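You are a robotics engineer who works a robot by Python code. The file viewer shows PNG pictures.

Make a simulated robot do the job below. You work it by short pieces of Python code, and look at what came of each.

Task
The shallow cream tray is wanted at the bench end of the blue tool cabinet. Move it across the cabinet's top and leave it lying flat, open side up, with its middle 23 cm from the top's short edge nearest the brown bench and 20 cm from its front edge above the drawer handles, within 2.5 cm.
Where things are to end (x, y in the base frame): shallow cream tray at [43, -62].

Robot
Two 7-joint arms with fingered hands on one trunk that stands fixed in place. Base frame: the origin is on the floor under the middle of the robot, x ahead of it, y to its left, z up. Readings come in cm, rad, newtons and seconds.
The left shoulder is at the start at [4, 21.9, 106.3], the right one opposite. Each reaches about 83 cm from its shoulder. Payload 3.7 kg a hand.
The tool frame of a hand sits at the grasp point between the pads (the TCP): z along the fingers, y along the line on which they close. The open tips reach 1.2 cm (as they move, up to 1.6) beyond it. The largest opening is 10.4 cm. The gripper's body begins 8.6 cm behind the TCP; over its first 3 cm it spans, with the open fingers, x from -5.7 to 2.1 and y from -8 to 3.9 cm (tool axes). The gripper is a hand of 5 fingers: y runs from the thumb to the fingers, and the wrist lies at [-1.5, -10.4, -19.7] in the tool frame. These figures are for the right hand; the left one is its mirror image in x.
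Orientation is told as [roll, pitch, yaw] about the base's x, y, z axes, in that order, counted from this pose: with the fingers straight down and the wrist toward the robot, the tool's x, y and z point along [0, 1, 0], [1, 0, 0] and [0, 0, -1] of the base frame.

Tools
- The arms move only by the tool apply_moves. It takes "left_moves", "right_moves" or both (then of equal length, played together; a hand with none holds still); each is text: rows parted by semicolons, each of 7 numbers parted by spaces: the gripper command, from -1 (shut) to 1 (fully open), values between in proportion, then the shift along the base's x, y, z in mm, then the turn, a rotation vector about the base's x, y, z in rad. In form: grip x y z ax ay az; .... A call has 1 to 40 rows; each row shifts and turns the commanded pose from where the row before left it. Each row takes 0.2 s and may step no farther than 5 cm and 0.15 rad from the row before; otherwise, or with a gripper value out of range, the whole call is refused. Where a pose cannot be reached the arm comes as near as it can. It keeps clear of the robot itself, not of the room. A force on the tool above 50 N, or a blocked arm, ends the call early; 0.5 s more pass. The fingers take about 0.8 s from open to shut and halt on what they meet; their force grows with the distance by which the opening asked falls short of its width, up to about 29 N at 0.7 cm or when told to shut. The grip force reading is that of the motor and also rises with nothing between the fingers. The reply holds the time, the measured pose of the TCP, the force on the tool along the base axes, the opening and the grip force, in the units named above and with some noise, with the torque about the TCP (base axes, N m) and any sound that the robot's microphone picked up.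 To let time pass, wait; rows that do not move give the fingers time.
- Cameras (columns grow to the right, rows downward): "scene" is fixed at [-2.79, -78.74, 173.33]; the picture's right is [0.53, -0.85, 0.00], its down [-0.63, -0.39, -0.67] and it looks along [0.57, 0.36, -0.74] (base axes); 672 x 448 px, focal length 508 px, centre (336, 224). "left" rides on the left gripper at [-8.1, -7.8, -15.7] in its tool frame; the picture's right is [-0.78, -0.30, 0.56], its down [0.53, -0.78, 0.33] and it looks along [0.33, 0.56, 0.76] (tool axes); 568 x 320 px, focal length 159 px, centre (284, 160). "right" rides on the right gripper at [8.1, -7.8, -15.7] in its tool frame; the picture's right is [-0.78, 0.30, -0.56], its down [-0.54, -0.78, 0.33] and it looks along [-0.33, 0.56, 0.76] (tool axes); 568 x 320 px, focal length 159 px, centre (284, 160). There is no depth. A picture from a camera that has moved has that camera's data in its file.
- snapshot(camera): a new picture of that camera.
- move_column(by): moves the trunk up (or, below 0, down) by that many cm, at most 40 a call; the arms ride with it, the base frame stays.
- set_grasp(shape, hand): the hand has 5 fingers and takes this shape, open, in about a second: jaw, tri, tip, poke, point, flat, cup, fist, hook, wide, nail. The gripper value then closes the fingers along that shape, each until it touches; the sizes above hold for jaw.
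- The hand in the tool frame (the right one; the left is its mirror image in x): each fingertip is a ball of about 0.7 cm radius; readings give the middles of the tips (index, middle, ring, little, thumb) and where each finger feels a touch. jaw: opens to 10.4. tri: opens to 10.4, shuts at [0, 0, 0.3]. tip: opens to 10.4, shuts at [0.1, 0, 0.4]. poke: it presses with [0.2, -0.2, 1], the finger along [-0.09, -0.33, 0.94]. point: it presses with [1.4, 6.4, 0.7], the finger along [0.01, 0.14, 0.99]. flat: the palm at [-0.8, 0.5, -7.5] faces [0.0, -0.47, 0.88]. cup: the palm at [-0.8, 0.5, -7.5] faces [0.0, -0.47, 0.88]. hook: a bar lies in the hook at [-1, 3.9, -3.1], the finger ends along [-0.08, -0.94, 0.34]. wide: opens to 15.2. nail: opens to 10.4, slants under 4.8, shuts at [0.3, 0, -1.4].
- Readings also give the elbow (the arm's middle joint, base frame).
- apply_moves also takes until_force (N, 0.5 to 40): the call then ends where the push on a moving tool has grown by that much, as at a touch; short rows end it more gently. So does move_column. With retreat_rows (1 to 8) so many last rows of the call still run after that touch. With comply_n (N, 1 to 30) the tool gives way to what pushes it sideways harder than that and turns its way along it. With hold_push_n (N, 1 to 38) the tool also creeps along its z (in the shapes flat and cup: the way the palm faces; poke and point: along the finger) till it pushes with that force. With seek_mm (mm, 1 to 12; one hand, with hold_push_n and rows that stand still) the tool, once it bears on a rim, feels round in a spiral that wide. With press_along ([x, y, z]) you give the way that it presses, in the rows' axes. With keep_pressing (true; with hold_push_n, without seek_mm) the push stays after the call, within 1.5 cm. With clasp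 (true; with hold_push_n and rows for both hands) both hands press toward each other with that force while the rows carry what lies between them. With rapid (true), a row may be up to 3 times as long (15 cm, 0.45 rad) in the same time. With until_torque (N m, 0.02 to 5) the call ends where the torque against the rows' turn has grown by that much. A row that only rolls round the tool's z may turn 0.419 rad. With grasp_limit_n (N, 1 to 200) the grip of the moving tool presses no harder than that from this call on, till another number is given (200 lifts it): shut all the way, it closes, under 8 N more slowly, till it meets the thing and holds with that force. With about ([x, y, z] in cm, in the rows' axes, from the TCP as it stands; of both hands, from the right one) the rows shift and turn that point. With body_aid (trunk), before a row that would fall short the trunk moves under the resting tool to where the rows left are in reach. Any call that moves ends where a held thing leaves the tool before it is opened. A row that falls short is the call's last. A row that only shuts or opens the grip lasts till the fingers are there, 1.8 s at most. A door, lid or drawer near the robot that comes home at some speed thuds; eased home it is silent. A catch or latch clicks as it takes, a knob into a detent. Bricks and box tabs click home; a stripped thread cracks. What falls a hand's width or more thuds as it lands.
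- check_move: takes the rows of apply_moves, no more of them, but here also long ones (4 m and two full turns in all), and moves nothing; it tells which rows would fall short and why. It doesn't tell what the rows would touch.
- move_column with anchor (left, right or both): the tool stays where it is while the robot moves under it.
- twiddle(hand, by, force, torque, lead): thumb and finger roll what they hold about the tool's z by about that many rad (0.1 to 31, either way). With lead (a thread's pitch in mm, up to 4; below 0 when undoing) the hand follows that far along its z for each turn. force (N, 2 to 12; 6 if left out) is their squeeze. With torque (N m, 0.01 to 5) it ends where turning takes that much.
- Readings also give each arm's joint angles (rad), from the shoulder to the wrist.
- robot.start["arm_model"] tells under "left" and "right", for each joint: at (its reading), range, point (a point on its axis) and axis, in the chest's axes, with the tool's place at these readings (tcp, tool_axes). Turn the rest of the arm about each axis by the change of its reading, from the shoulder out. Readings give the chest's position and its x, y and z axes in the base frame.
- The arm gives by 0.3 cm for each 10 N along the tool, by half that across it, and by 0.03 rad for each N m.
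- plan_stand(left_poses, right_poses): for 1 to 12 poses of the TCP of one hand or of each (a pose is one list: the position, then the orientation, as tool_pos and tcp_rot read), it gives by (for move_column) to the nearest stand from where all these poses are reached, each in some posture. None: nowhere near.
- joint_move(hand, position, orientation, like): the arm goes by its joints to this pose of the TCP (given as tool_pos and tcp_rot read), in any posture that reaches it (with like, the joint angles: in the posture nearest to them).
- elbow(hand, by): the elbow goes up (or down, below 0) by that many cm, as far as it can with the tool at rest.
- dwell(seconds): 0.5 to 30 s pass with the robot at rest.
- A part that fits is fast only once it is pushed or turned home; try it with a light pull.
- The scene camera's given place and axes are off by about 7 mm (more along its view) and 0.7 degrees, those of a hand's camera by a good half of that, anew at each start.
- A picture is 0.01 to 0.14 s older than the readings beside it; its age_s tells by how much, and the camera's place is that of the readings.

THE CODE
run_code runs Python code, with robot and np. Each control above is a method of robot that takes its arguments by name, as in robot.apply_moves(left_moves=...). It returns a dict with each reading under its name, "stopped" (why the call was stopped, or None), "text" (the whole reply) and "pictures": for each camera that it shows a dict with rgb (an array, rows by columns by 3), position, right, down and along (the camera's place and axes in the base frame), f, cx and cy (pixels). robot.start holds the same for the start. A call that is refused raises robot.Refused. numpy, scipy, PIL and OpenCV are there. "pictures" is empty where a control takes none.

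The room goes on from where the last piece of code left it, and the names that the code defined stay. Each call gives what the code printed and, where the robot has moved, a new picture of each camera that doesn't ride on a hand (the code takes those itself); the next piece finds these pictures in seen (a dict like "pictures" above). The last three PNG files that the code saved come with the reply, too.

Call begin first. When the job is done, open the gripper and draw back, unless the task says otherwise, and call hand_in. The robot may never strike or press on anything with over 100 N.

Request:
begin()

```text
The code runs in /workdir/runs/start0.
time: 0.0
left_tool_pos: [51.14, -1.99, 112.4]
left_tcp_rot: [0.0, 0.002, 0.001]
left_contact_force: [0.3, -0.2, -0.5]
left_torque: [0.04, 0.0, 0.02]
left_width: 10.38
left_gripper_force: 0.1
left_shape: jaw
left_fingertips: [[-0.59, 5.8, 0.32], [1.1, 5.9, 0.43], [2.79, 5.99, -0.05], [4.23, 5.7, -1.99], [-0.05, -5.88, 0.24]]
left_joint angles: [1.927, 0.136, -1.18, 1.356, 1.204, -1.834, 1.117]
left_elbow: [33.45, 24.32, 117.85]
right_tool_pos: [29.7, -39.22, 113.09]
right_tcp_rot: [0.0, 0.0, 0.001]
right_contact_force: [-0.8, 0.3, -0.9]
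right_torque: [-0.01, -0.04, 0.02]
right_width: 10.38
right_gripper_force: 0.1
right_shape: jaw
right_fingertips: [[0.56, 5.78, 0.32], [-1.04, 5.88, 0.47], [-2.75, 5.98, 0.03], [-4.36, 5.71, -1.87], [-0.05, -5.93, 0.19]]
right_joint angles: [0.735, 1.957, 0.065, 2.019, 1.984, -1.543, 0.438]
right_elbow: [-2.59, -51.36, 116.51]
trunk travel left (down, up): [-30.0, 17.1]
chest position: [0.05, -0.22, 106.25]
chest axes: [[1.0, 0.0002, -0.0006], [-0.0002, 1.0, 0.002], [0.0006, -0.002, 1.0]]
at 0 s; pictures: scene
```

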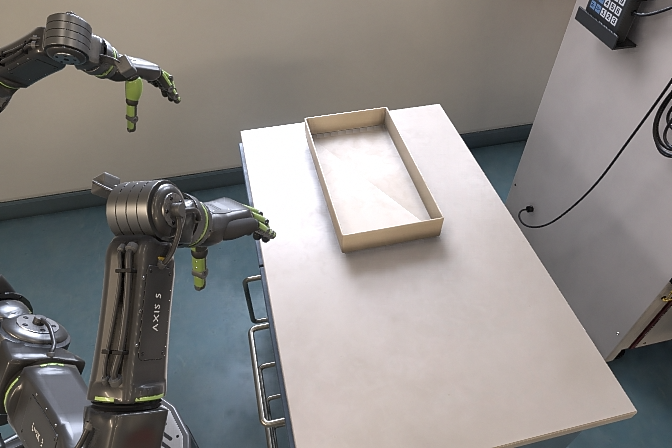

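```python
import numpy as np, json
from PIL import Image
st=robot.start
print(st.keys())
for k,v in st['pictures'].items():
    print(k,{a:(b if a!='rgb' else b.shape) for a,b in v.items()})
print(st['arm_model'])
def save(p,name,scale=1):
    im=Image.fromarray(p['rgb'])
    if scale!=1: im=im.resize((int(im.width*scale),int(im.height*scale)),Image.LANCZOS)
    im.save(name)
save(st['pictures']['scene'],'s0.png',2)
l=robot.snapshot(camera='left'); r=robot.snapshot(camera='right')
print(l.keys())
pl=l['pictures']['left']; pr=r['pictures']['right']
save(pl,'l0.png',2); save(pr,'r0.png',2)
for p in (pl,pr): print({a:(b if a!='rgb' else b.shape) for a,b in p.items()})
```

```text
dict_keys(['stopped', 'text', 'time', 'left_tool_pos', 'left_tcp_rot', 'left_contact_force', 'left_torque', 'left_width', 'left_gripper_force', 'left_shape', 'left_fingertips', 'left_joint angles', 'left_elbow', 'right_tool_pos', 'right_tcp_rot', 'right_contact_force', 'right_torque', 'right_width', 'right_gripper_force', 'right_shape', 'right_fingertips', 'right_joint angles', 'right_elbow', 'trunk travel left (down, up)', 'chest position', 'chest axes', 'pictures', 'arm_model'])
scene {'position': array([ -2.79, -78.74, 173.33]), 'right': array([ 0.5323, -0.8465,  0.    ]), 'down': array([-0.6255, -0.3933, -0.6738]), 'along': array([ 0.5704,  0.3587, -0.7389]), 'f': 508.3, 'cx': 336.0, 'cy': 224.0, 'age_s': 0.023, 'rgb': (448, 672, 3)}
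right {'position': array([ 21.93, -31.25, 128.84]), 'right': array([ 0.2965, -0.7756,  0.5572]), 'down': array([-0.7772, -0.5351, -0.3311]), 'along': array([ 0.555 , -0.3349, -0.7615]), 'f': 159.3, 'cx': 284.0, 'cy': 160.0, 'age_s': 0.035, 'rgb': (320, 568, 3)}
left {'position': array([ 43.31, -10.28, 127.89]), 'right': array([-0.2941, -0.7765, -0.5572]), 'down': array([-0.7787,  0.5327, -0.3315]), 'along': array([ 0.5542,  0.3364, -0.7614]), 'f': 159.3, 'cx': 284.0, 'cy': 160.0, 'age_s': 0.049, 'rgb': (320, 568, 3)}
{'left': {'at': [1.92667, 0.13631, -1.18037, 1.3563, 1.20428, -1.83469, 1.11649], 'range': [[-1.15192, 2.96706], [-0.40143, 2.56563], [-2.56563, 2.56563], [0.03491, 2.51327], [-2.86234, 2.86234], [-2.00713, 2.00713], [-3.00197, 3.00197]], 'point': [[3.94, 15.27, 0.03], [3.94, 22.12, 0.02], [12.77, 23.42, 3.31], [33.36, 24.62, 11.78], [36.89, 17.17, 16.66], [40.53, -0.06, 25.95], [43.84, -0.07, 21.56]], 'axis': [[0.0, -1.0, 0.002], [-0.349, 0.0019, 0.9371], [-0.9284, -0.1365, -0.3455], [0.3712, -0.3787, -0.8478], [-0.1829, 0.8653, -0.4666], [-0.7168, -0.4422, -0.5391], [-0.6018, 0.0021, 0.7986]], 'slides': [False, False, False, False, False, False, False], 'tcp': [50.98, -1.62, 6.23], 'tool_axes': [[-0.0017, 1.0, -0.0039], [1.0, 0.0017, 0.0], [0.0, -0.0039, -1.0]]}, 'right': {'at': [0.73548, 1.95669, 0.06493, 2.02022, 1.98444, -1.54322, 0.43738], 'range': [[-1.15192, 2.96706], [-0.40143, 2.56563], [-2.56563, 2.56563], [0.03491, 2.51327], [-2.86234, 2.86234], [-2.00713, 2.00713], [-3.00197, 3.00197]], 'point': [[3.94, -14.85, 0.09], [3.94, -21.7, 0.1], [1.53, -30.51, 2.78], [-2.68, -51.02, 10.44], [4.4, -48.68, 16.45], [19.12, -40.21, 26.84], [22.43, -40.22, 22.45]], 'axis': [[0.0, -1.0, 0.002], [-0.7411, -0.0013, -0.6714], [-0.2527, -0.9259, 0.2808], [-0.6688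, 0.3769, 0.6408], [0.7395, 0.4255, 0.5216], [0.3385, -0.9049, 0.2582], [0.602, -0.0027, -0.7985]], 'slides': [False, False, False, False, False, False, False], 'tcp': [29.57, -38.78, 7.11], 'tool_axes': [[-0.0002, 1.0, -0.0035], [1.0, 0.0002, 0.0002], [0.0002, -0.0035, -1.0]]}}
dict_keys(['stopped', 'text', 'taken', 'pictures'])
{'position': array([ 43.31, -10.28, 127.89]), 'right': array([-0.2941, -0.7765, -0.5572]), 'down': array([-0.7787,  0.5327, -0.3315]), 'along': array([ 0.5542,  0.3364, -0.7614]), 'f': 159.3, 'cx': 284.0, 'cy': 160.0, 'age_s': 0.049, 'rgb': (320, 568, 3)}
{'position': array([ 21.93, -31.25, 128.84]), 'right': array([ 0.2965, -0.7756,  0.5572]), 'down': array([-0.7772, -0.5351, -0.3311]), 'along': array([ 0.555 , -0.3349, -0.7615]), 'f': 159.3, 'cx': 284.0, 'cy': 160.0, 'age_s': 0.035, 'rgb': (320, 568, 3)}
at 0 s; pictures: s0.png, l0.png, r0.png
```

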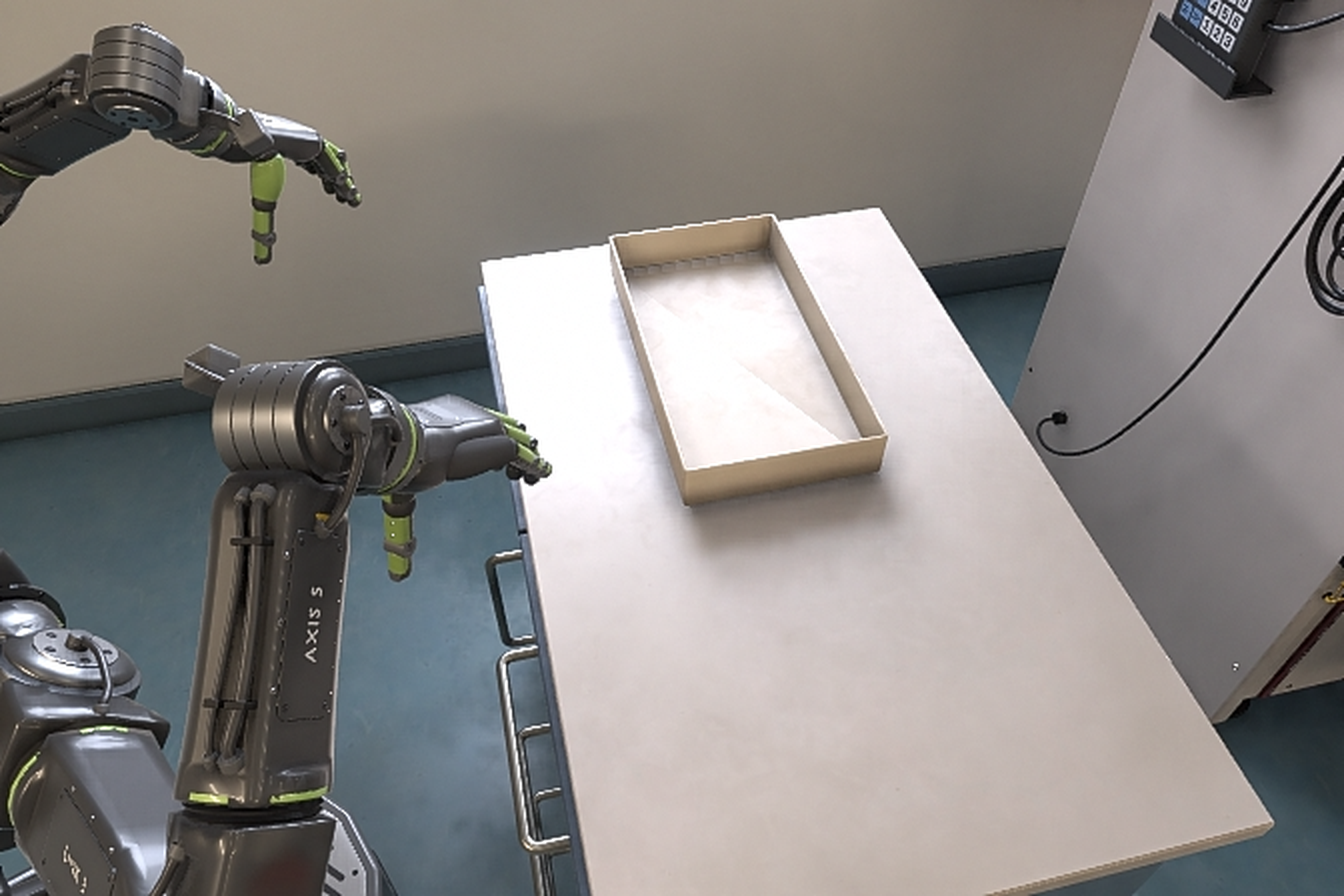

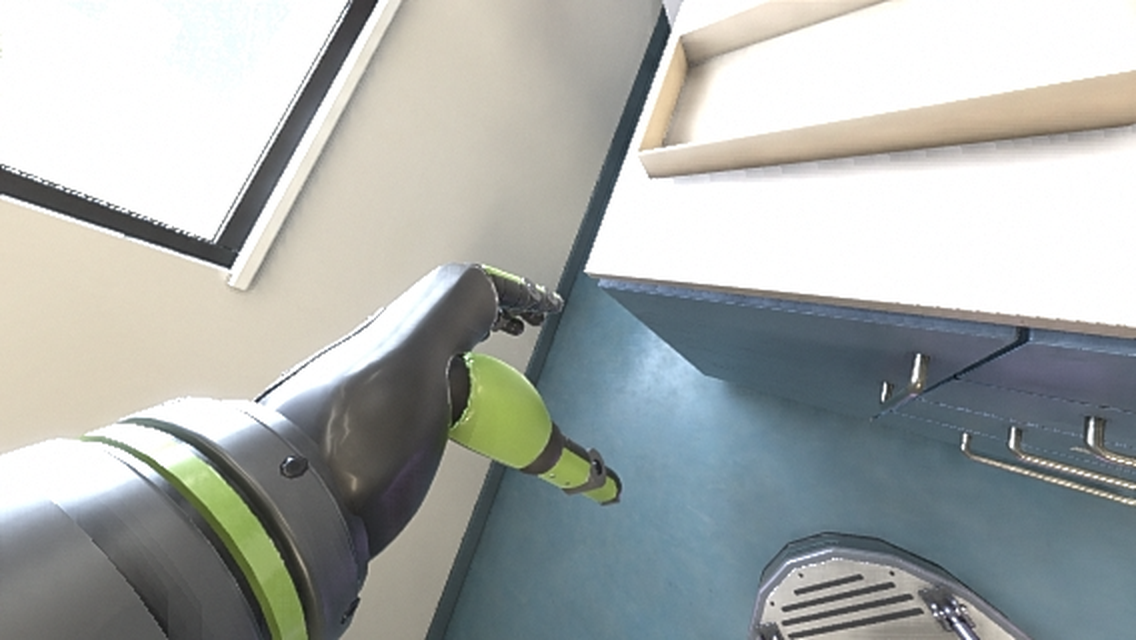

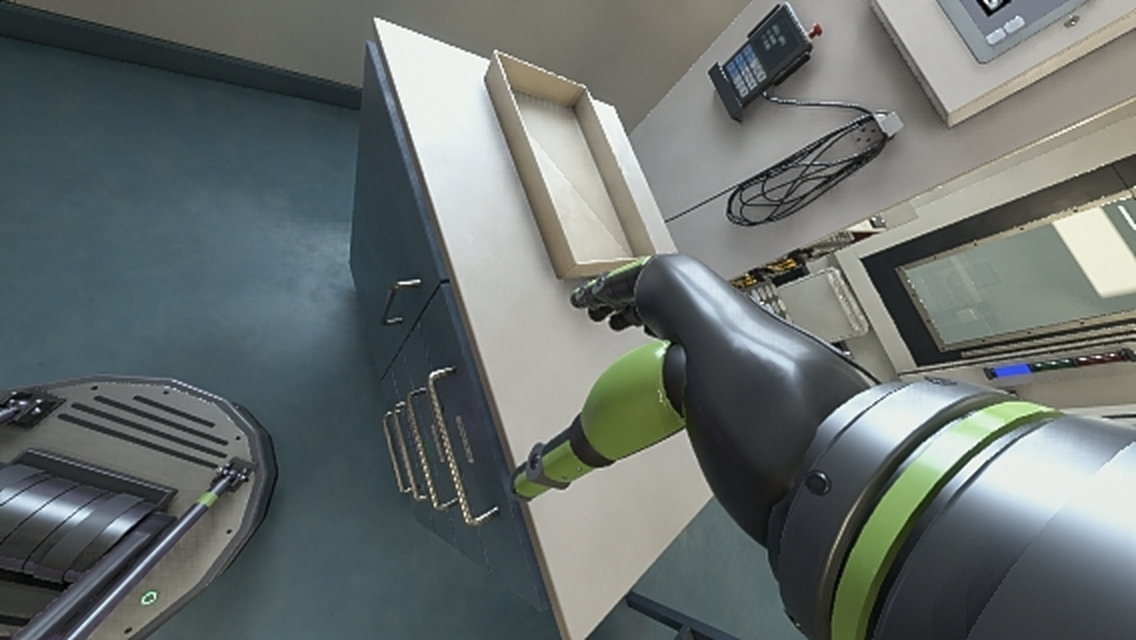

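```python
def ray(p,u,v):
    d=p['along']+p['right']*(u-p['cx'])/p['f']+p['down']*(v-p['cy'])/p['f']
    return np.array(p['position'],float),d/np.linalg.norm(d)
def tri(obs):
    A=np.zeros((3,3));b=np.zeros(3)
    rs=[ray(*o) for o in obs]
    for o,d in rs:
        M=np.eye(3)-np.outer(d,d);A+=M;b+=M@o
    x=np.linalg.solve(A,b)
    return x,[round(float(np.linalg.norm(np.cross(x-o,d))),2) for o,d in rs]
def onz(p,u,v,z):
    o,d=ray(p,u,v);return o+d*(z-o[2])/d[2]
def proj(p,X):
    d=np.array(X,float)-p['position'];z=d@p['along']
    return np.array([p['cx']+p['f']*(d@p['right'])/z,p['cy']+p['f']*(d@p['down'])/z])
ps=st['pictures']['scene']
np.set_printoptions(precision=2,suppress=True)
h=lambda p,u,v:(p,u/2,v/2)
print('cab',tri([h(ps,482,262),h(pr,374,17),h(pl,586,271)]))
print('A',tri([h(ps,610,237),h(pr,496,51),h(pl,640,152)]))
print('B',tri([h(ps,774,214),h(pr,586,86),h(pl,681,38)]))
print('D',tri([h(ps,686,473),h(pr,573,265)]))
print("D'",tri([h(ps,688,505),h(pr,561,278)]))
print("A'",tri([h(pr,485,79),h(pl,650,177)]))
def crop(p,box,name,s=4):
    im=Image.fromarray(p['rgb']).crop(box);im=im.resize((im.width*s,im.height*s),Image.BICUBIC);im.save(name)
crop(ps,(280,90,460,270),'c.png',6)
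```

```text
cab (array([75.92,  0.2 , 90.79]), [0.19, 0.12, 0.2])
A (array([ 82.96, -15.61,  96.42]), [0.04, 0.06, 0.03])
B (array([ 99.09, -30.32,  95.71]), [0.13, 0.24, 0.35])
D (array([ 55.68, -43.68,  94.9 ]), [0.07, 0.07])
D' (array([ 55.49, -44.17,  90.68]), [0.35, 0.35])
A' (array([ 84.29, -15.35,  90.46]), [0.02, 0.02])
at 0 s; pictures: c.png
```

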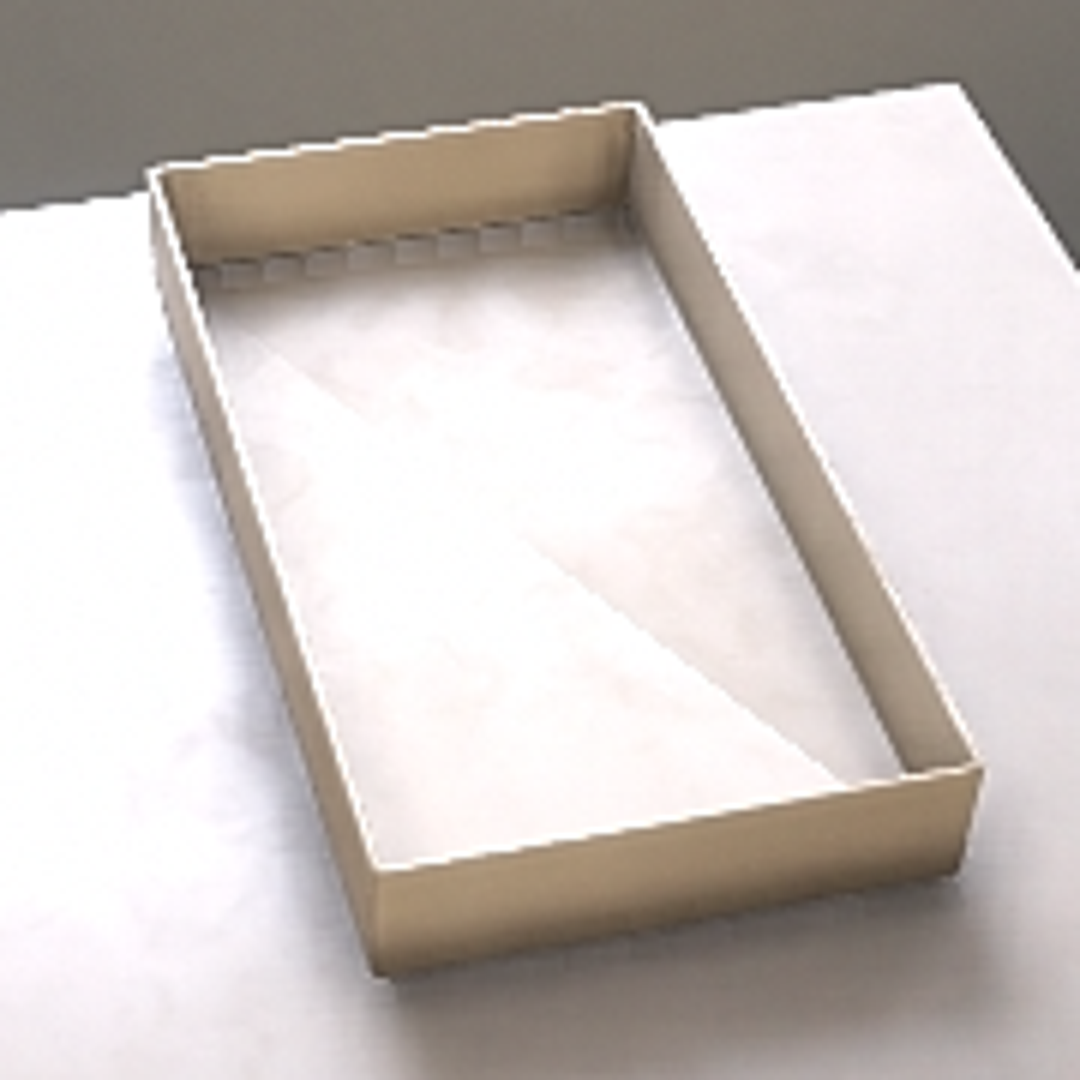

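```python
c=lambda u,v:(280+u/6,90+v/6)
for zt in (90,90.6):
  print('z',zt)
  for n,(u,v) in dict(FL=(241,131),FR=(439.5,104),NR=(636.5,412),NE=(495,447),FE=(295,447)).items():
    print(n,onz(ps,u,v,zt))
  for n,(u,v) in dict(Db=c(378,978),Cb=c(958,876)).items(): print(n,onz(ps,u,v,zt))
for zr in (95,95.6):
  P={n:onz(ps,*c(u,v),zr) for n,(u,v) in dict(A=(148,171),B=(641,101),C=(984,766),D=(375,873)).items()}
  print(P, sum(P.values())/4, [np.linalg.norm(P[a]-P[b]) for a,b in ('AB','BC','CD','DA')])
```

```text
z 90
FL [76.44  0.97 90.  ]
FR [115.98 -38.62  90.  ]
NR [  52.34 -102.96   90.  ]
NE [ 34.46 -85.07  90.  ]
FE [ 17.59 -58.25  90.  ]
Db [ 55.32 -43.94  90.  ]
Cb [ 70.54 -59.22  90.  ]
z 90.6
FL [75.87  0.39 90.6 ]
FR [115.13 -38.91  90.6 ]
NR [  51.94 -102.79   90.6 ]
NE [ 34.2  -85.03  90.6 ]
FE [ 17.45 -58.39  90.6 ]
Db [ 54.9  -44.19  90.6 ]
Cb [ 70.01 -59.36  90.6 ]
{'A': array([ 84.48, -14.34,  95.  ]), 'B': array([100.27, -29.79,  95.  ]), 'C': array([ 71.34, -59.04,  95.  ]), 'D': array([ 55.69, -43.53,  95.  ])} [ 77.94 -36.67  95.  ] [np.float64(22.089375969195736), np.float64(41.14115929145539), np.float64(22.02599267794161), np.float64(40.99754895180174)]
{'A': array([ 83.81, -14.83,  95.6 ]), 'B': array([ 99.48, -30.16,  95.6 ]), 'C': array([ 70.77, -59.19,  95.6 ]), 'D': array([ 55.24, -43.8 ,  95.6 ])} [ 77.33 -37.    95.6 ] [np.float64(21.92017354890315), np.float64(40.826022108066226), np.float64(21.857275767348412), np.float64(40.683511809313785)]
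at 0 s; pictures: none, as the robot has not moved
```

```python
from scipy.spatial.transform import Rotation as Rot
def rows_str(rows): return '; '.join(' '.join(f'{x:.4f}' for x in r) for r in rows)
p0=np.array(st['right_tool_pos'])
def chk(wps,hand='right',cur=None,cy=0):
    rows=[];cur=np.array(cur if cur is not None else p0)
    for p,y in wps:
        d=(np.array(p)-cur)*10
        rows.append([1,*d,0,0,y-cy]);cur=np.array(p);cy=y
    r=robot.check_move(**{hand+'_moves':rows_str(rows)});print(r['text'])
a=np.radians(45.3)
chk([((63,-51.5,106),a),((63,-51.5,93.3),a),((46,-64,93.3),a),((28.6,-76.5,93.3),a),((28.6,-76.5,106),a)])
b=a-np.pi/2
chk([((69.5,-29.3,106),b),((69.5,-29.3,93.3),b),((52,-42,93.3),b),((35.2,-54.3,93.3),b),((35.2,-54.3,106),b)])
print(robot.plan_stand(right_poses=[[63,-51.5,93.3,0,0,a],[28.6,-76.5,93.3,0,0,a]])['text'])
print(robot.plan_stand(right_poses=[[69.5,-29.3,93.3,0,0,b],[35.2,-54.3,93.3,0,0,b]])['text'])
```

```text
right hand would fall short: row 1, 2, 3, 4, 5 (row 1: the arm is stretched; short by 6.4 cm and 0.14 rad; no clear posture reaches the last pose from here; with body_aid the robot looks for a place from which the rows are in reach)
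right fingertips at the last pose, as now bent (base frame): [[32.2, -71.8, 105.8], [33.5, -73.0, 105.7], [34.7, -74.2, 106.1], [35.6, -75.4, 108.0], [24.4, -80.6, 105.9]]
right hand would fall short: row 1, 2, 3 (row 1: joint 1, 2 at its end (1 is at the shoulder); short by 6.2 cm and 0.122 rad; another posture of the arm reaches the last pose; with body_aid the robot looks for a place from which the rows are in reach)
right fingertips at the last pose, as now bent (base frame): [[39.7, -57.8, 105.8], [38.6, -59.1, 105.7], [37.4, -60.3, 106.1], [36.2, -61.2, 108.0], [31.0, -50.0, 105.9]]
by: None
by: 0.0
at 0 s; pictures: scene
```

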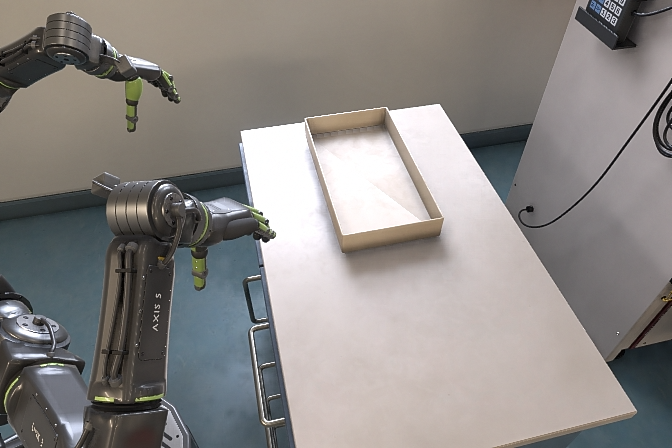

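```python
from scipy.optimize import least_squares
AM=st['arm_model']
R0=np.array([[0,1,0],[1,0,0],[0,0,-1.]]).T
def Rrpy(rpy): return Rot.from_euler('xyz',rpy).as_matrix()@R0
def fk(q,hand='right',chest=(0.05,-0.22,106.25),cax=None):
    m=AM[hand];R=np.eye(3);t=np.zeros(3);pts=[]
    for i in range(7):
        p=np.array(m['point'][i]);ax=np.array(m['axis'][i]);ax=ax/np.linalg.norm(ax)
        pts.append(R@p+t)
        Ri=Rot.from_rotvec(ax*(q[i]-m['at'][i])).as_matrix()
        t=t+R@(p-Ri@p);R=R@Ri
    C=np.array(st['chest axes']).T if cax is None else np.array(cax).T
    ch=np.array(chest)
    return C@(R@np.array(m['tcp'])+t)+ch, C@R@np.array(m['tool_axes']).T, [C@p+ch for p in pts]
print(fk(AM['right']['at']))
def ik(pos,R,q0,hand='right',dz=0,w=0.02):
    rg=np.array(AM[hand]['range']);q0=np.clip(q0,rg[:,0]+.03,rg[:,1]-.03)
    def f(q):
        p,Rq,_=fk(q,hand,(0.05,-0.22,106.25+dz))
        return np.r_[p-pos,30*Rot.from_matrix(Rq@R.T).as_rotvec(),w*(q-q0)]
    s=least_squares(f,q0,bounds=(rg[:,0]+.02,rg[:,1]-.02),max_nfev=60)
    return s.x,np.linalg.norm(s.fun[:6])
def sols(pos,R,hand='right',dz=0,n=12):
    rg=np.array(AM[hand]['range']);out=[];rs=np.random.RandomState(0)
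    for k in range(n):
        q0=np.array(AM[hand]['at']) if k==0 else rs.uniform(rg[:,0],rg[:,1])
        q,e=ik(np.array(pos),R,q0,hand,dz)
        if e<0.1: out.append(q)
    return out
for pos in ((69.5,-29.3,93.3),(62.5,-36.5,93.3),(35.2,-54.3,93.3)):
  for dz in (0,10):
    print(pos,dz)
    for q in sols(pos,Rrpy([0,0,b]),dz=dz): print('   ',q,'elbow',fk(q,chest=(0.05,-0.22,106.25+dz))[2][3])
```

```text
(array([ 29.63, -39.01, 113.26]), array([[-0.,  1., -0.],
       [ 1.,  0., -0.],
       [-0., -0., -1.]]), [array([  3.99, -15.07, 106.31]), array([  3.99, -21.92, 106.3 ]), array([  1.59, -30.74, 108.97]), array([ -2.61, -51.26, 116.59]), array([  4.47, -48.93, 122.6 ]), array([ 19.19, -40.48, 133.  ]), array([ 22.5 , -40.48, 128.61])])
(69.5, -29.3, 93.3) 0
    [ 1.29  0.08 -0.13  0.83 -0.29 -1.64  0.69] elbow [ 34.98 -24.09  99.55]
    [ 1.96  0.32 -2.32  0.83 -1.5   1.16 -1.87] elbow [ 32.86 -30.45 116.53]
    [ 1.35  0.23 -0.54  0.83  0.12 -1.65  0.87] elbow [ 34.71 -28.29 101.16]
    [ 1.45 -0.3   0.91  0.83 -1.27 -1.33  0.38] elbow [ 34.68 -14.03 103.72]
    [ 1.33 -0.16  0.44  0.83 -0.86 -1.5   0.47] elbow [ 34.98 -17.77 100.56]
    [ 1.4   0.3  -0.76  0.83 -2.82  1.63 -2.18] elbow [ 34.51 -30.01 102.59]
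(69.5, -29.3, 93.3) 10
    [ 1.11  0.1  -0.19  0.86 -0.24 -1.5   0.78] elbow [ 33.16 -24.8  104.  ]
    [ 1.46  0.43 -1.44  0.86  0.83 -1.35  1.27] elbow [ 33.53 -33.28 113.31]
    [ 1.79  0.33 -2.32  0.86 -1.62  1.03 -1.72] elbow [ 34.06 -30.77 121.62]
    [ 1.17  0.25 -0.58  0.86  0.11 -1.51  0.96] elbow [ 33.19 -28.83 105.79]
    [ 1.25 -0.3   0.88  0.86 -1.2  -1.19  0.43] elbow [ 33.6  -13.88 107.97]
    [ 1.14 -0.15  0.41  0.86 -0.8  -1.36  0.54] elbow [ 33.34 -17.93 104.75]
    [ 1.23  0.32 -0.78  0.86 -2.84  1.49 -2.09] elbow [ 33.24 -30.53 107.32]
(62.5, -36.5, 93.3) 0
    [-0.96  2.55  0.67  1.29  1.55 -1.07  1.41] elbow [ 26.95 -38.7  120.52]
    [ 1.08  0.25 -0.07  1.29 -0.2  -1.84  0.53] elbow [ 32.08 -29.58  93.55]
    [-0.96  2.55  0.67  1.29  1.55 -1.07  1.41] elbow [ 26.95 -38.7  120.52]
    [ 1.98  0.73 -2.05  1.29 -1.86  1.3  -1.77] elbow [ 27.15 -41.76 115.3 ]
    [ 1.13  0.46 -0.4   1.29  0.17 -1.84  0.78] elbow [ 30.82 -35.38  95.83]
    [ 1.38 -0.37  1.01  1.29 -1.23 -1.34 -0.02] elbow [ 33.88 -12.08 101.77]
    [-0.96  2.55  0.67  1.29 -1.59  1.08 -1.73] elbow [ 26.95 -38.7  120.51]
    [ 1.15 -0.11  0.45  1.29 -0.77 -1.66  0.18] elbow [ 33.59 -19.32  95.  ]
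    [ 1.18  0.54 -0.55  1.29 -2.83  1.82 -2.26] elbow [ 30.28 -37.41  97.37]
(62.5, -36.5, 93.3) 10
    [ 1.11  0.68 -0.86  1.31  0.5  -1.59  1.13] elbow [ 27.52 -40.63 105.95]
    [ 0.87  0.26 -0.08  1.31 -0.17 -1.67  0.63] elbow [ 28.79 -29.84  98.06]
    [ 1.9   0.68 -2.27  1.31  1.26 -1.07  1.55] elbow [ 28.64 -40.73 123.33]
    [ 1.96  0.63 -2.41  1.31 -1.8   0.99 -1.56] elbow [ 28.95 -39.56 125.07]
    [ 0.9   0.41 -0.29  1.31  0.05 -1.68  0.79] elbow [ 28.22 -33.89  99.56]
    [ 1.16 -0.36  0.97  1.31 -1.08 -1.22  0.03] elbow [ 32.2  -12.16 105.35]
    [ 0.93 -0.1   0.43  1.31 -0.67 -1.51  0.27] elbow [ 30.54 -19.63  98.97]
    [ 1.03  0.62 -0.7   1.31 -2.75  1.62 -2.09] elbow [ 27.61 -39.29 104.03]
(35.2, -54.3, 93.3) 0
    [ 0.66  2.   -0.71  2.05  1.28 -1.09  1.15] elbow [ -2.2  -51.31 116.7 ]
    [ 1.1   0.11  0.98  2.05 -0.73 -1.95 -0.79] elbow [ 32.47 -27.17  93.19]
    [2.77 0.23 2.27 2.05 1.41 0.18 1.74] elbow [ 16.35 -30.63 134.27]
    [ 0.67  1.99 -0.71  2.05 -1.86  1.1  -2.  ] elbow [ -2.22 -51.38 116.5 ]
    [ 0.12  1.02  0.63  2.05  0.7  -1.97  0.61] elbow [  7.48 -49.52  90.93]
    [ 1.59 -0.1   1.36  2.05 -1.1  -1.49 -1.15] elbow [ 35.74 -20.64 107.48]
    [ 0.02  2.53 -0.66  2.05 -1.58  0.4  -1.84] elbow [  5.   -41.22 131.54]
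    [ 1.07  0.13  0.95  2.05 -0.7  -1.98 -0.76] elbow [ 32.   -27.77  92.45]
    [-0.02  1.11  0.68  2.05 -2.34  1.89 -2.44] elbow [  5.28 -50.85  93.2 ]
    [ 2.9   0.34  2.35  2.05  2.83 -0.04  0.23] elbow [ 12.44 -33.99 134.48]
(35.2, -54.3, 93.3) 10
    [ 0.57  1.91 -0.92  2.06  0.98 -0.91  1.39] elbow [  0.11 -52.36 124.59]
    [ 0.24  0.48  0.74  2.07  0.18 -1.91  0.12] elbow [ 11.99 -37.64  89.86]
    [-0.27  2.41 -0.65  2.06  0.67 -0.36  2.2 ] elbow [ 11.6  -44.02 137.85]
    [0.64 0.13 0.97 2.07 2.84 1.87 2.68] elbow [ 23.6  -27.81  91.98]
    [2.22 0.14 2.17 2.07 2.18 0.64 1.29] elbow [ 29.59 -27.89 134.19]
    [ 0.56  1.91 -0.91  2.07 -2.16  0.91 -1.75] elbow [  0.17 -52.32 124.75]
    [ 0.05  0.67  0.67  2.07  0.4  -1.83  0.38] elbow [  6.79 -42.47  92.22]
    [ 1.28 -0.11  1.46  2.07 -0.77 -1.48 -1.1 ] elbow [ 34.5  -20.26 107.5 ]
    [ 0.64  0.13  0.97  2.07 -0.3  -1.87 -0.47] elbow [ 23.68 -27.74  92.03]
    [-0.22  0.91  0.65  2.07 -2.51  1.67 -2.46] elbow [  1.54 -47.78  97.98]
    [2.6  0.46 2.4  2.07 2.78 0.28 0.34] elbow [ 19.68 -37.17 139.37]
at 0 s; pictures: none, as the robot has not moved
```

```python
def show(r,hand='right'):
    print('stopped',r['stopped'])
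    for k in ('time',hand+'_tool_pos',hand+'_tcp_rot',hand+'_contact_force',hand+'_torque',hand+'_width',hand+'_gripper_force',hand+'_joint angles',hand+'_elbow','chest position'): print(' ',k,r.get(k))
r=robot.move_column(by=10);show(r)
G=np.array([63.9,-35.0,107])
q,e=ik(G,Rrpy([0,0,b]),np.array([1.45,0.6,-1.35,1.2,0.9,-1.4,1.25]),dz=10);print(q,e,fk(q,chest=(0.05,-0.22,116.25))[2][3])
r=robot.joint_move(hand='right',position=list(G),orientation=[0,0,b],like=[float(x) for x in q]);print(r['text'])
pr1=robot.snapshot(camera='right')['pictures']['right'];save(pr1,'r1.png',2)
pl1=robot.snapshot(camera='left')['pictures']['left'];save(pl1,'l1.png',2)
```

```text
stopped None
  time 1.8
  right_tool_pos [29.86, -39.17, 123.17]
  right_tcp_rot [0.002, 0.0, 0.001]
  right_contact_force [0.5, 1.0, 0.5]
  right_torque [0.0, 0.03, -0.01]
  right_width 10.38
  right_gripper_force 0.1
  right_joint angles [0.733, 1.96, 0.066, 2.019, 1.988, -1.541, 0.438]
  right_elbow [-2.95, -51.4, 126.5]
  chest position [0.14, -0.2, 116.17]
[ 1.65  0.68 -1.34  1.18  0.9  -1.63  1.17] 4.257206164695417e-06 [ 29.74 -40.42 118.71]
time: 5.4
left_tool_pos: [51.14, -1.99, 122.37]
left_tcp_rot: [0.001, 0.002, 0.001]
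left_contact_force: [-1.2, 0.1, 0.0]
left_torque: [0.0, 0.0, 0.01]
left_width: 10.38
left_gripper_force: 0.2
left_shape: jaw
left_fingertips: [[-0.59, 5.8, 0.32], [1.1, 5.9, 0.43], [2.79, 5.99, -0.05], [4.23, 5.7, -1.99], [-0.05, -5.88, 0.24]]
left_joint angles: [1.927, 0.136, -1.178, 1.367, 1.204, -1.841, 1.124]
left_elbow: [33.43, 24.52, 128.18]
right_tool_pos: [63.87, -34.91, 106.89]
right_tcp_rot: [0.005, 0.004, -0.782]
right_contact_force: [0.0, -0.2, 0.0]
right_torque: [0.0, 0.03, -0.03]
right_width: 10.37
right_gripper_force: 0.1
right_shape: jaw
right_fingertips: [[0.56, 5.78, 0.32], [-1.04, 5.88, 0.47], [-2.75, 5.98, 0.03], [-4.36, 5.71, -1.87], [-0.05, -5.93, 0.19]]
right_joint angles: [1.595, 0.679, -1.237, 1.204, 0.841, -1.669, 1.157]
right_elbow: [29.57, -40.34, 117.85]
trunk travel left (down, up): [-40.0, 7.1]
chest position: [0.36, -0.12, 116.44]
chest axes: [[1.0, 0.0, -0.003], [0.0, 1.0, 0.0014], [0.003, -0.0014, 1.0]]
at 5 s; pictures: scene, r1.png, l1.png
```

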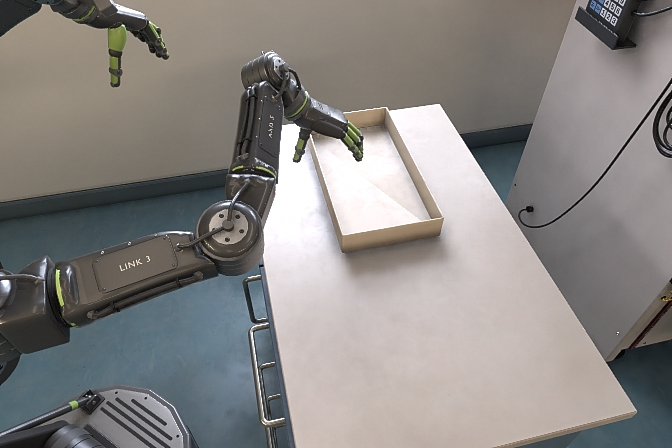

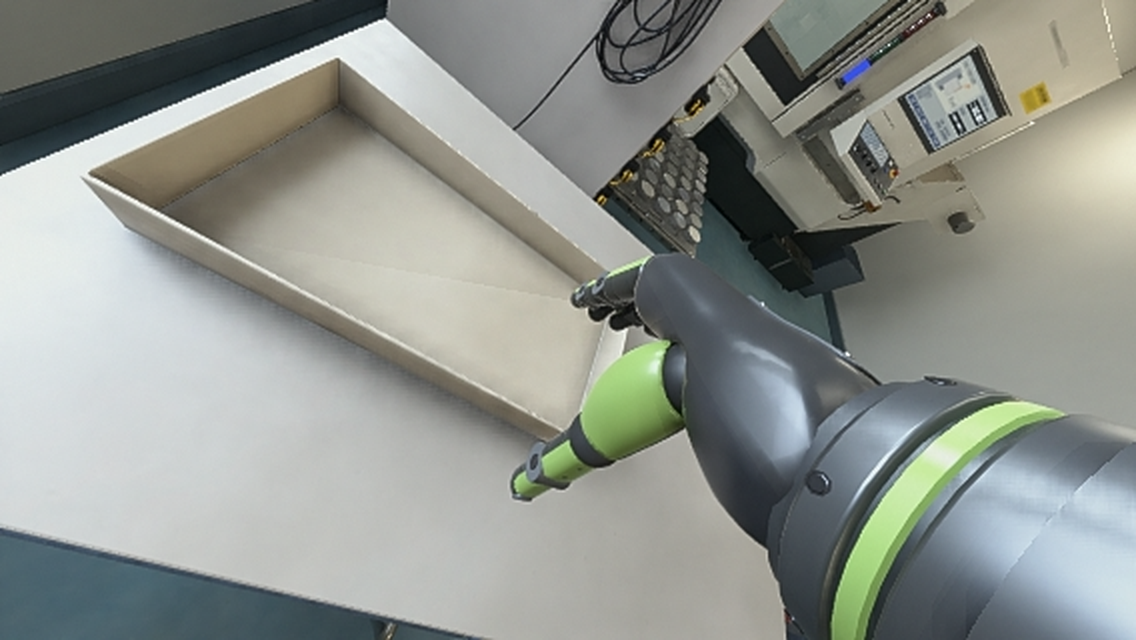

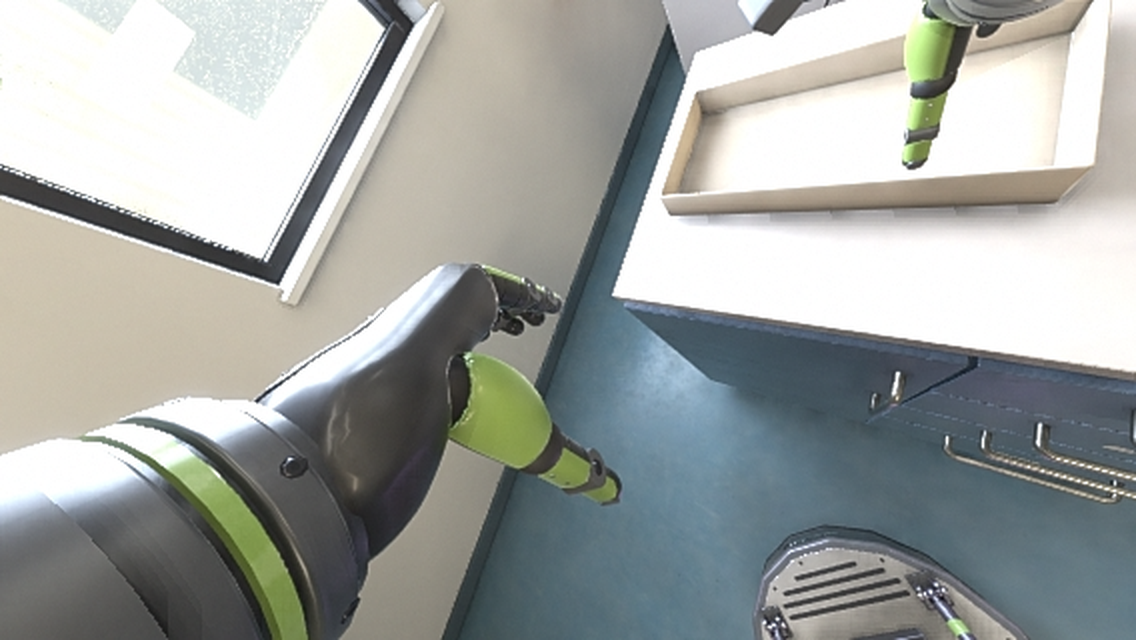

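```python
print('A',tri([(ps,*c(148,171)),h(pr,496,51),h(pl,640,152),h(pr1,81,177),h(pl1,661,197)]))
print("A'",tri([h(pr,485,79),h(pl,650,177),h(pr1,125,226),h(pl1,670,215)]))
print('B',tri([(ps,*c(641,101)),h(pr1,338,59),h(pl1,697,92)]))
print('D',tri([(ps,*c(375,873)),h(pr,573,265),h(pl1,1094,166)]))
print("D'",tri([(ps,*c(378,978)),h(pr,561,278),h(pl1,1058,202)]))
print('FL',tri([h(ps,482,262),h(pr,374,17),h(pl,586,271),h(pl1,612,295)]))
for z in (95,95.5,96):
    print(z,[onz(pr1,u/2,v/2,z) for u,v in ((81,177),(300,298),(558,432))],[onz(pl1,u/2,v/2,z) for u,v in ((661,197),(1094,166))])
crop(pr1,(180,130,340,260),'c.png',7)
chk([((63.9,-35,93.5),0),((52,-43.7,93.5),0),((41,-51.7,93.5),0),((29.5,-60,93.5),0),((29.5,-60,106),0)],cur=r['right_tool_pos'])
```

```text
A (array([ 83.5 , -15.43,  96.23]), [0.34, 0.14, 0.26, 0.41, 0.12])
A' (array([ 84.27, -15.29,  90.55]), [0.1, 0.07, 0.25, 0.1])
B (array([ 98.96, -30.37,  96.02]), [0.05, 0.23, 0.19])
D (array([ 55.57, -43.69,  95.32]), [0.11, 0.2, 0.29])
D' (array([ 55.66, -44.02,  90.35]), [0.48, 0.47, 0.17])
FL (array([76.54,  0.51, 90.4 ]), [0.42, 0.12, 0.15, 0.43])
95 [array([ 84.93, -14.87,  95.  ]), array([ 75.78, -23.65,  95.  ]), array([ 59.22, -40.54,  95.  ])] [array([ 84.85, -15.57,  95.  ]), array([ 55.89, -44.25,  95.  ])]
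95.5 [array([ 84.56, -15.03,  95.5 ]), array([ 75.57, -23.66,  95.5 ]), array([ 59.31, -40.24,  95.5 ])] [array([ 84.37, -15.51,  95.5 ]), array([ 55.74, -43.85,  95.5 ])]
96 [array([ 84.18, -15.19,  96.  ]), array([ 75.36, -23.66,  96.  ]), array([ 59.39, -39.94,  96.  ])] [array([ 83.89, -15.45,  96.  ]), array([ 55.6 , -43.46,  96.  ])]
every row is in reach
right fingertips at the last pose, as now bent (base frame): [[34.1, -63.7, 105.8], [32.9, -65.0, 105.7], [31.8, -66.2, 106.1], [30.6, -67.2, 108.0], [25.3, -55.9, 105.9]]
at 5 s; pictures: scene, c.png
```

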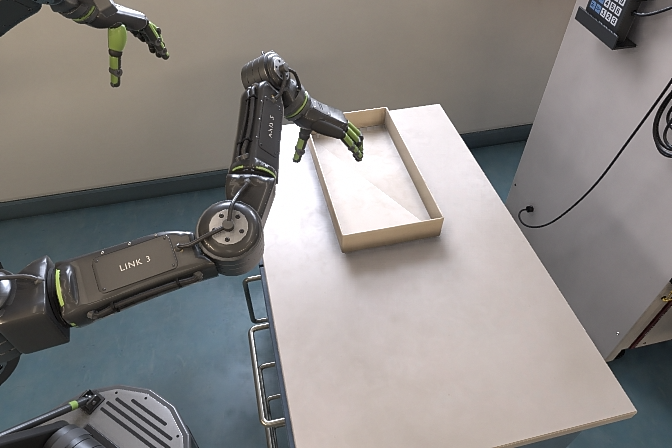

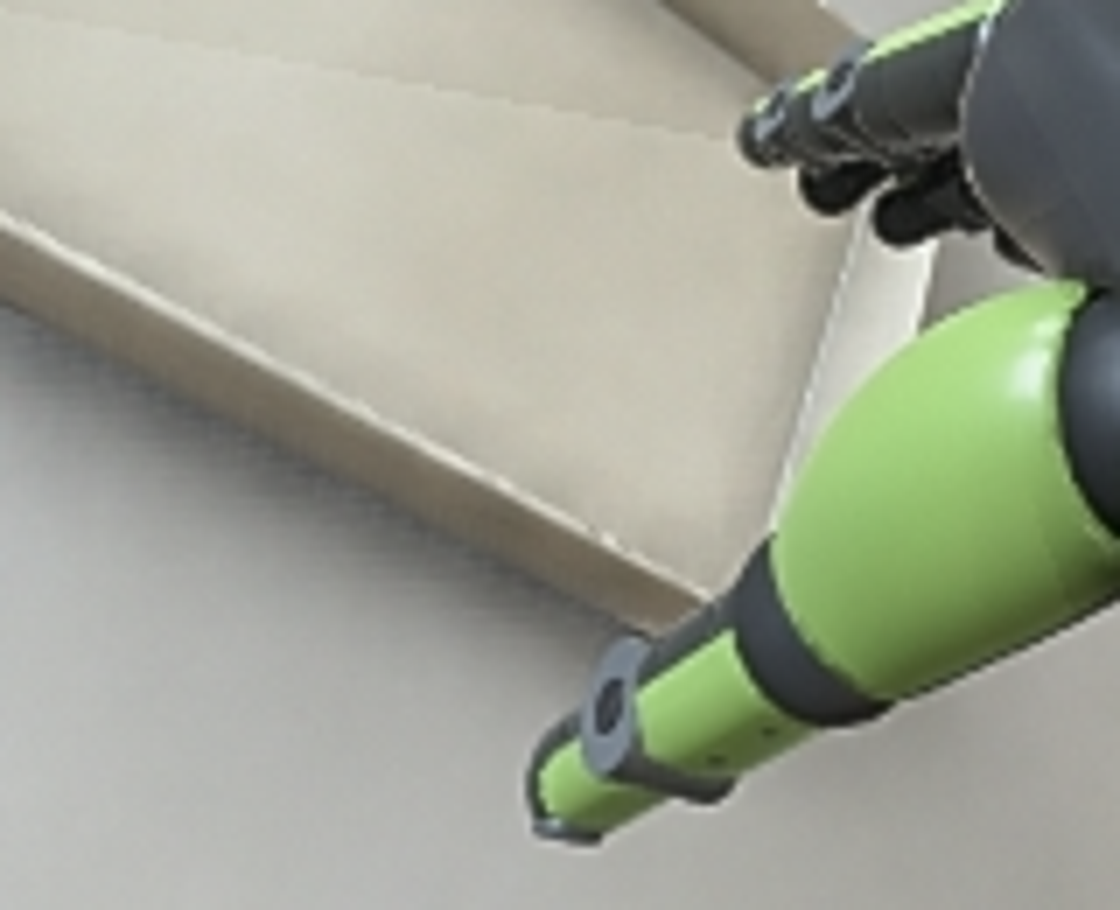

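```python
def mv(d,g,step=2.0,rz=0,tail=0,**kw):
    d=np.array(d,float);n=max(1,int(np.ceil(np.linalg.norm(d)/step)),int(np.ceil(abs(rz)/0.1)))
    rows=[[g,*(d*10/n),0,0,rz/n]]*n+[[g,0,0,0,0,0,0]]*tail
    return robot.apply_moves(right_moves=rows_str(rows),**kw)
r=mv(np.array([64.3,-35.3,100])-r['right_tool_pos'],-0.1,step=1.5,tail=2);show(r)
r=mv(np.array([64.3,-35.3,93.3])-r['right_tool_pos'],-0.1,step=0.6,until_force=4);show(r);print(r['right_fingertips'])
print(r['pictures'].keys())
pr2=robot.snapshot(camera='right')['pictures']['right'];save(pr2,'r1.png',2)
pl2=robot.snapshot(camera='left')['pictures']['left'];crop(pl2,(320,0,568,160),'l1.png',4)
```

```text
stopped None
  time 7.3
  right_tool_pos [64.4, -35.37, 100.04]
  right_tcp_rot [0.005, 0.004, -0.782]
  right_contact_force [0.3, 0.0, -0.3]
  right_torque [0.02, 0.01, -0.01]
  right_width 4.53
  right_gripper_force 0.0
  right_joint angles [1.478, 0.71, -1.274, 1.236, 0.812, -1.557, 1.227]
  right_elbow [29.19, -41.05, 114.23]
  chest position [0.36, -0.12, 116.44]
stopped None
  time 10.3
  right_tool_pos [64.11, -35.2, 93.41]
  right_tcp_rot [0.005, 0.004, -0.782]
  right_contact_force [0.2, -0.1, 0.7]
  right_torque [-0.01, 0.0, 0.01]
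  right_width 4.62
  right_gripper_force 0.1
  right_joint angles [1.379, 0.717, -1.328, 1.246, 0.777, -1.449, 1.309]
  right_elbow [28.99, -41.43, 112.08]
  chest position [0.32, -0.2, 116.22]
[[0.62, 3.1, 0.39], [-1.15, 3.14, 0.41], [-2.73, 3.07, -0.01], [-4.16, 3.27, -1.19], [-0.03, -3.14, 0.3]]
dict_keys([])
at 10 s; pictures: scene, r1.png, l1.png
```

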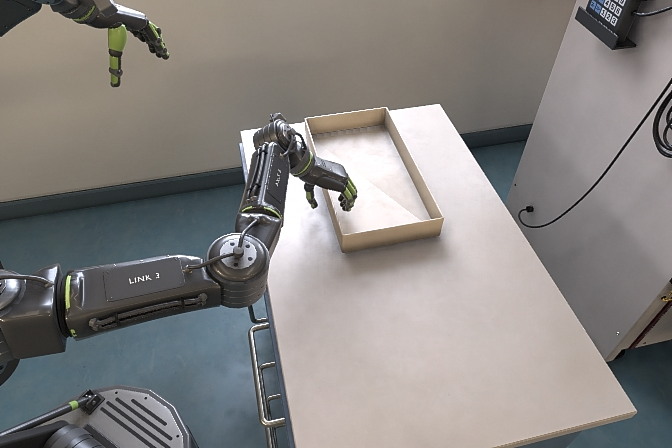

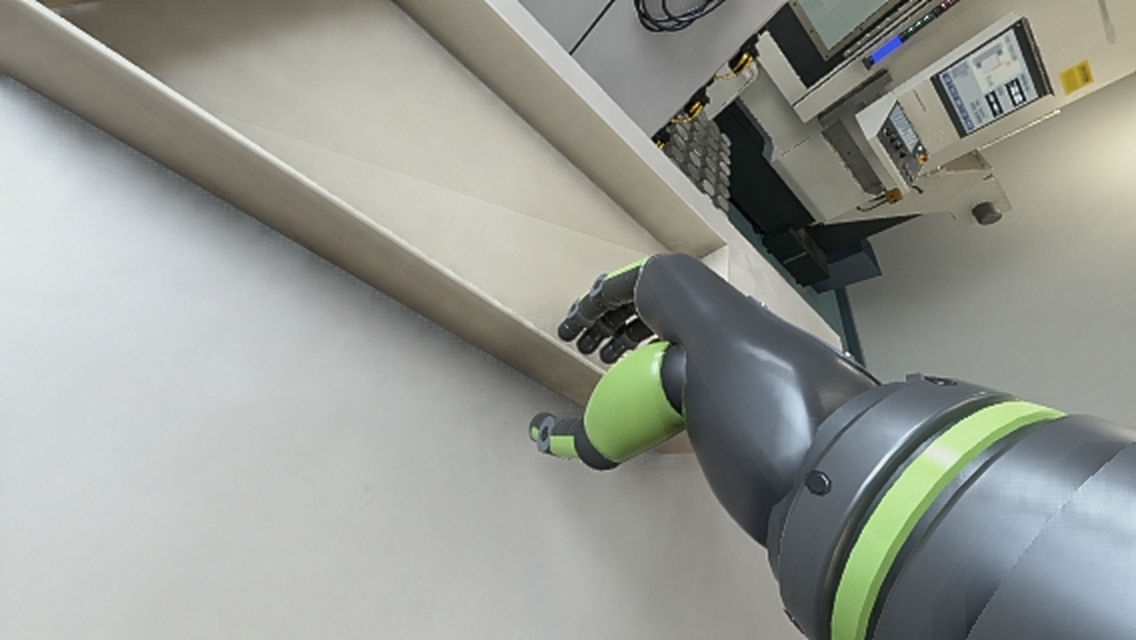

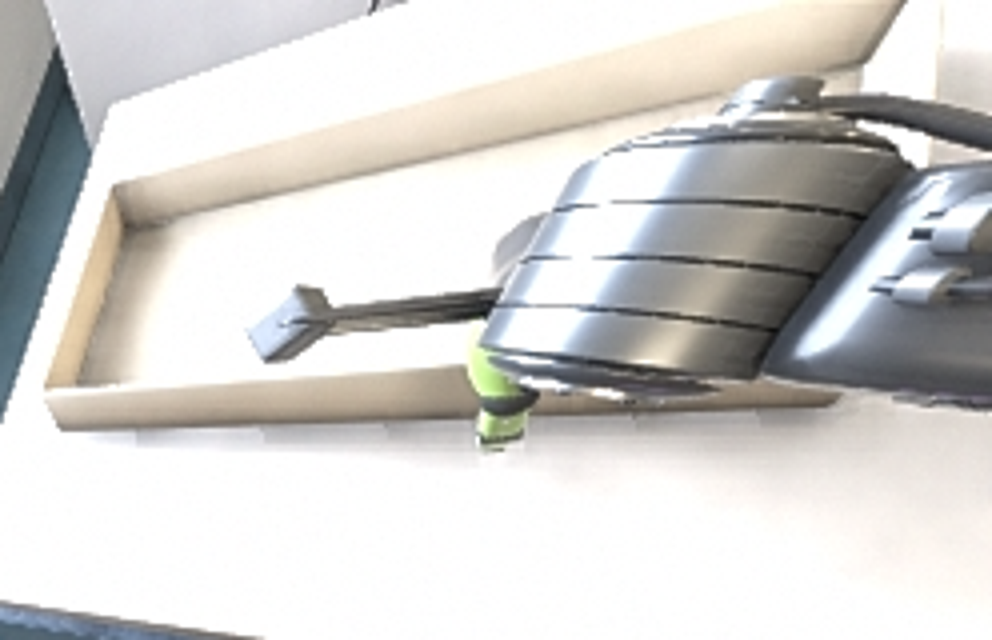

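```python
r=robot.apply_moves(right_moves=rows_str([[g,0,0,0,0,0,0] for g in (-0.25,-0.4,-0.55,-0.7,-0.8,-0.9,-1,-1,-1,-1)]),grasp_limit_n=20)
print('\n'.join(l for l in r['text'].split('\n') if not l.startswith('left')))
pr2=robot.snapshot(camera='right')['pictures']['right'];save(pr2,'r1.png',2)
```

```text
time: 13.8
right_tool_pos: [64.25, -35.14, 93.44]
right_tcp_rot: [0.007, 0.002, -0.778]
right_contact_force: [1.8, -0.9, 0.1]
right_mean force: [0.48, -0.19, 0.11]
right_torque: [0.01, 0.0, 0.14]
right_width: 0.9
right_gripper_force: 20.6
right_shape: jaw
right_fingertips: [[0.59, 0.91, 0.29], [-1.09, 0.98, 0.33], [-2.75, 0.99, 0.08], [-4.2, 1.07, -1.19], [0.03, -0.41, 0.01]]
right_touch: [[0.63, 0.45, 0.2], [-1.12, 0.54, 0.3], [-2.78, 0.5, 0.04], [-4.36, 0.54, -1.24], [0.15, 0.17, 0.02]]
right_joint angles: [1.377, 0.717, -1.326, 1.248, 0.777, -1.445, 1.309]
right_elbow: [28.99, -41.43, 112.08]
right joints allow a turn about the tool's z of: [0.873, -1.745]
trunk travel left (down, up): [-40.0, 7.1]
chest position: [0.34, -0.23, 116.22]
chest axes: [[1.0, 0.0, -0.0032], [0.0, 1.0, 0.0016], [0.0032, -0.0016, 1.0]]
at 14 s; pictures: scene, r1.png
```

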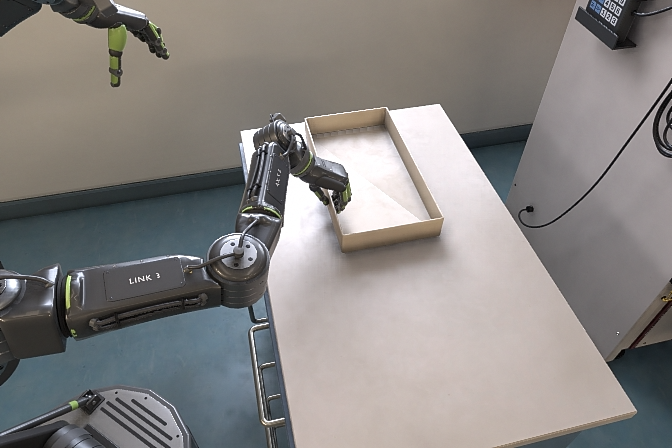

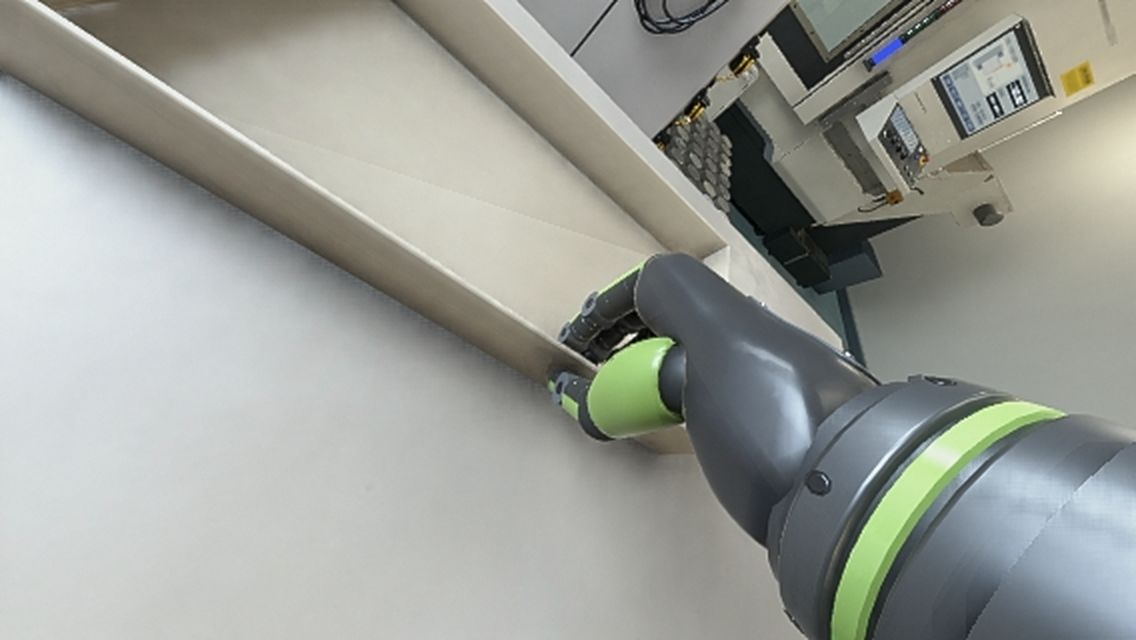

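```python
g0=np.array(r['right_tool_pos']);D=np.array([-34.4,-24.6,0]);dn=D/np.linalg.norm(D)
r=mv(dn*6,-1,step=0.5,until_force=15);show(r);print(r.get('right_touch'))
pr3=robot.snapshot(camera='right')['pictures']['right'];save(pr3,'r1.png',2)
```

```text
stopped None
  time 16.9
  right_tool_pos [59.19, -38.76, 93.52]
  right_tcp_rot [0.001, 0.005, -0.772]
  right_contact_force [2.1, 1.6, 0.0]
  right_torque [0.02, 0.01, 0.18]
  right_width 0.88
  right_gripper_force 19.9
  right_joint angles [1.33, 0.915, -1.299, 1.485, 0.792, -1.471, 1.33]
  right_elbow [24.66, -45.67, 111.62]
  chest position [0.3, -0.22, 116.22]
[[0.62, 0.48, 0.34], [-1.17, 0.49, 0.3], [-2.76, 0.47, 0.13], [-4.29, 0.53, -1.15], [0.1, 0.16, 0.1]]
at 17 s; pictures: scene, r1.png
```

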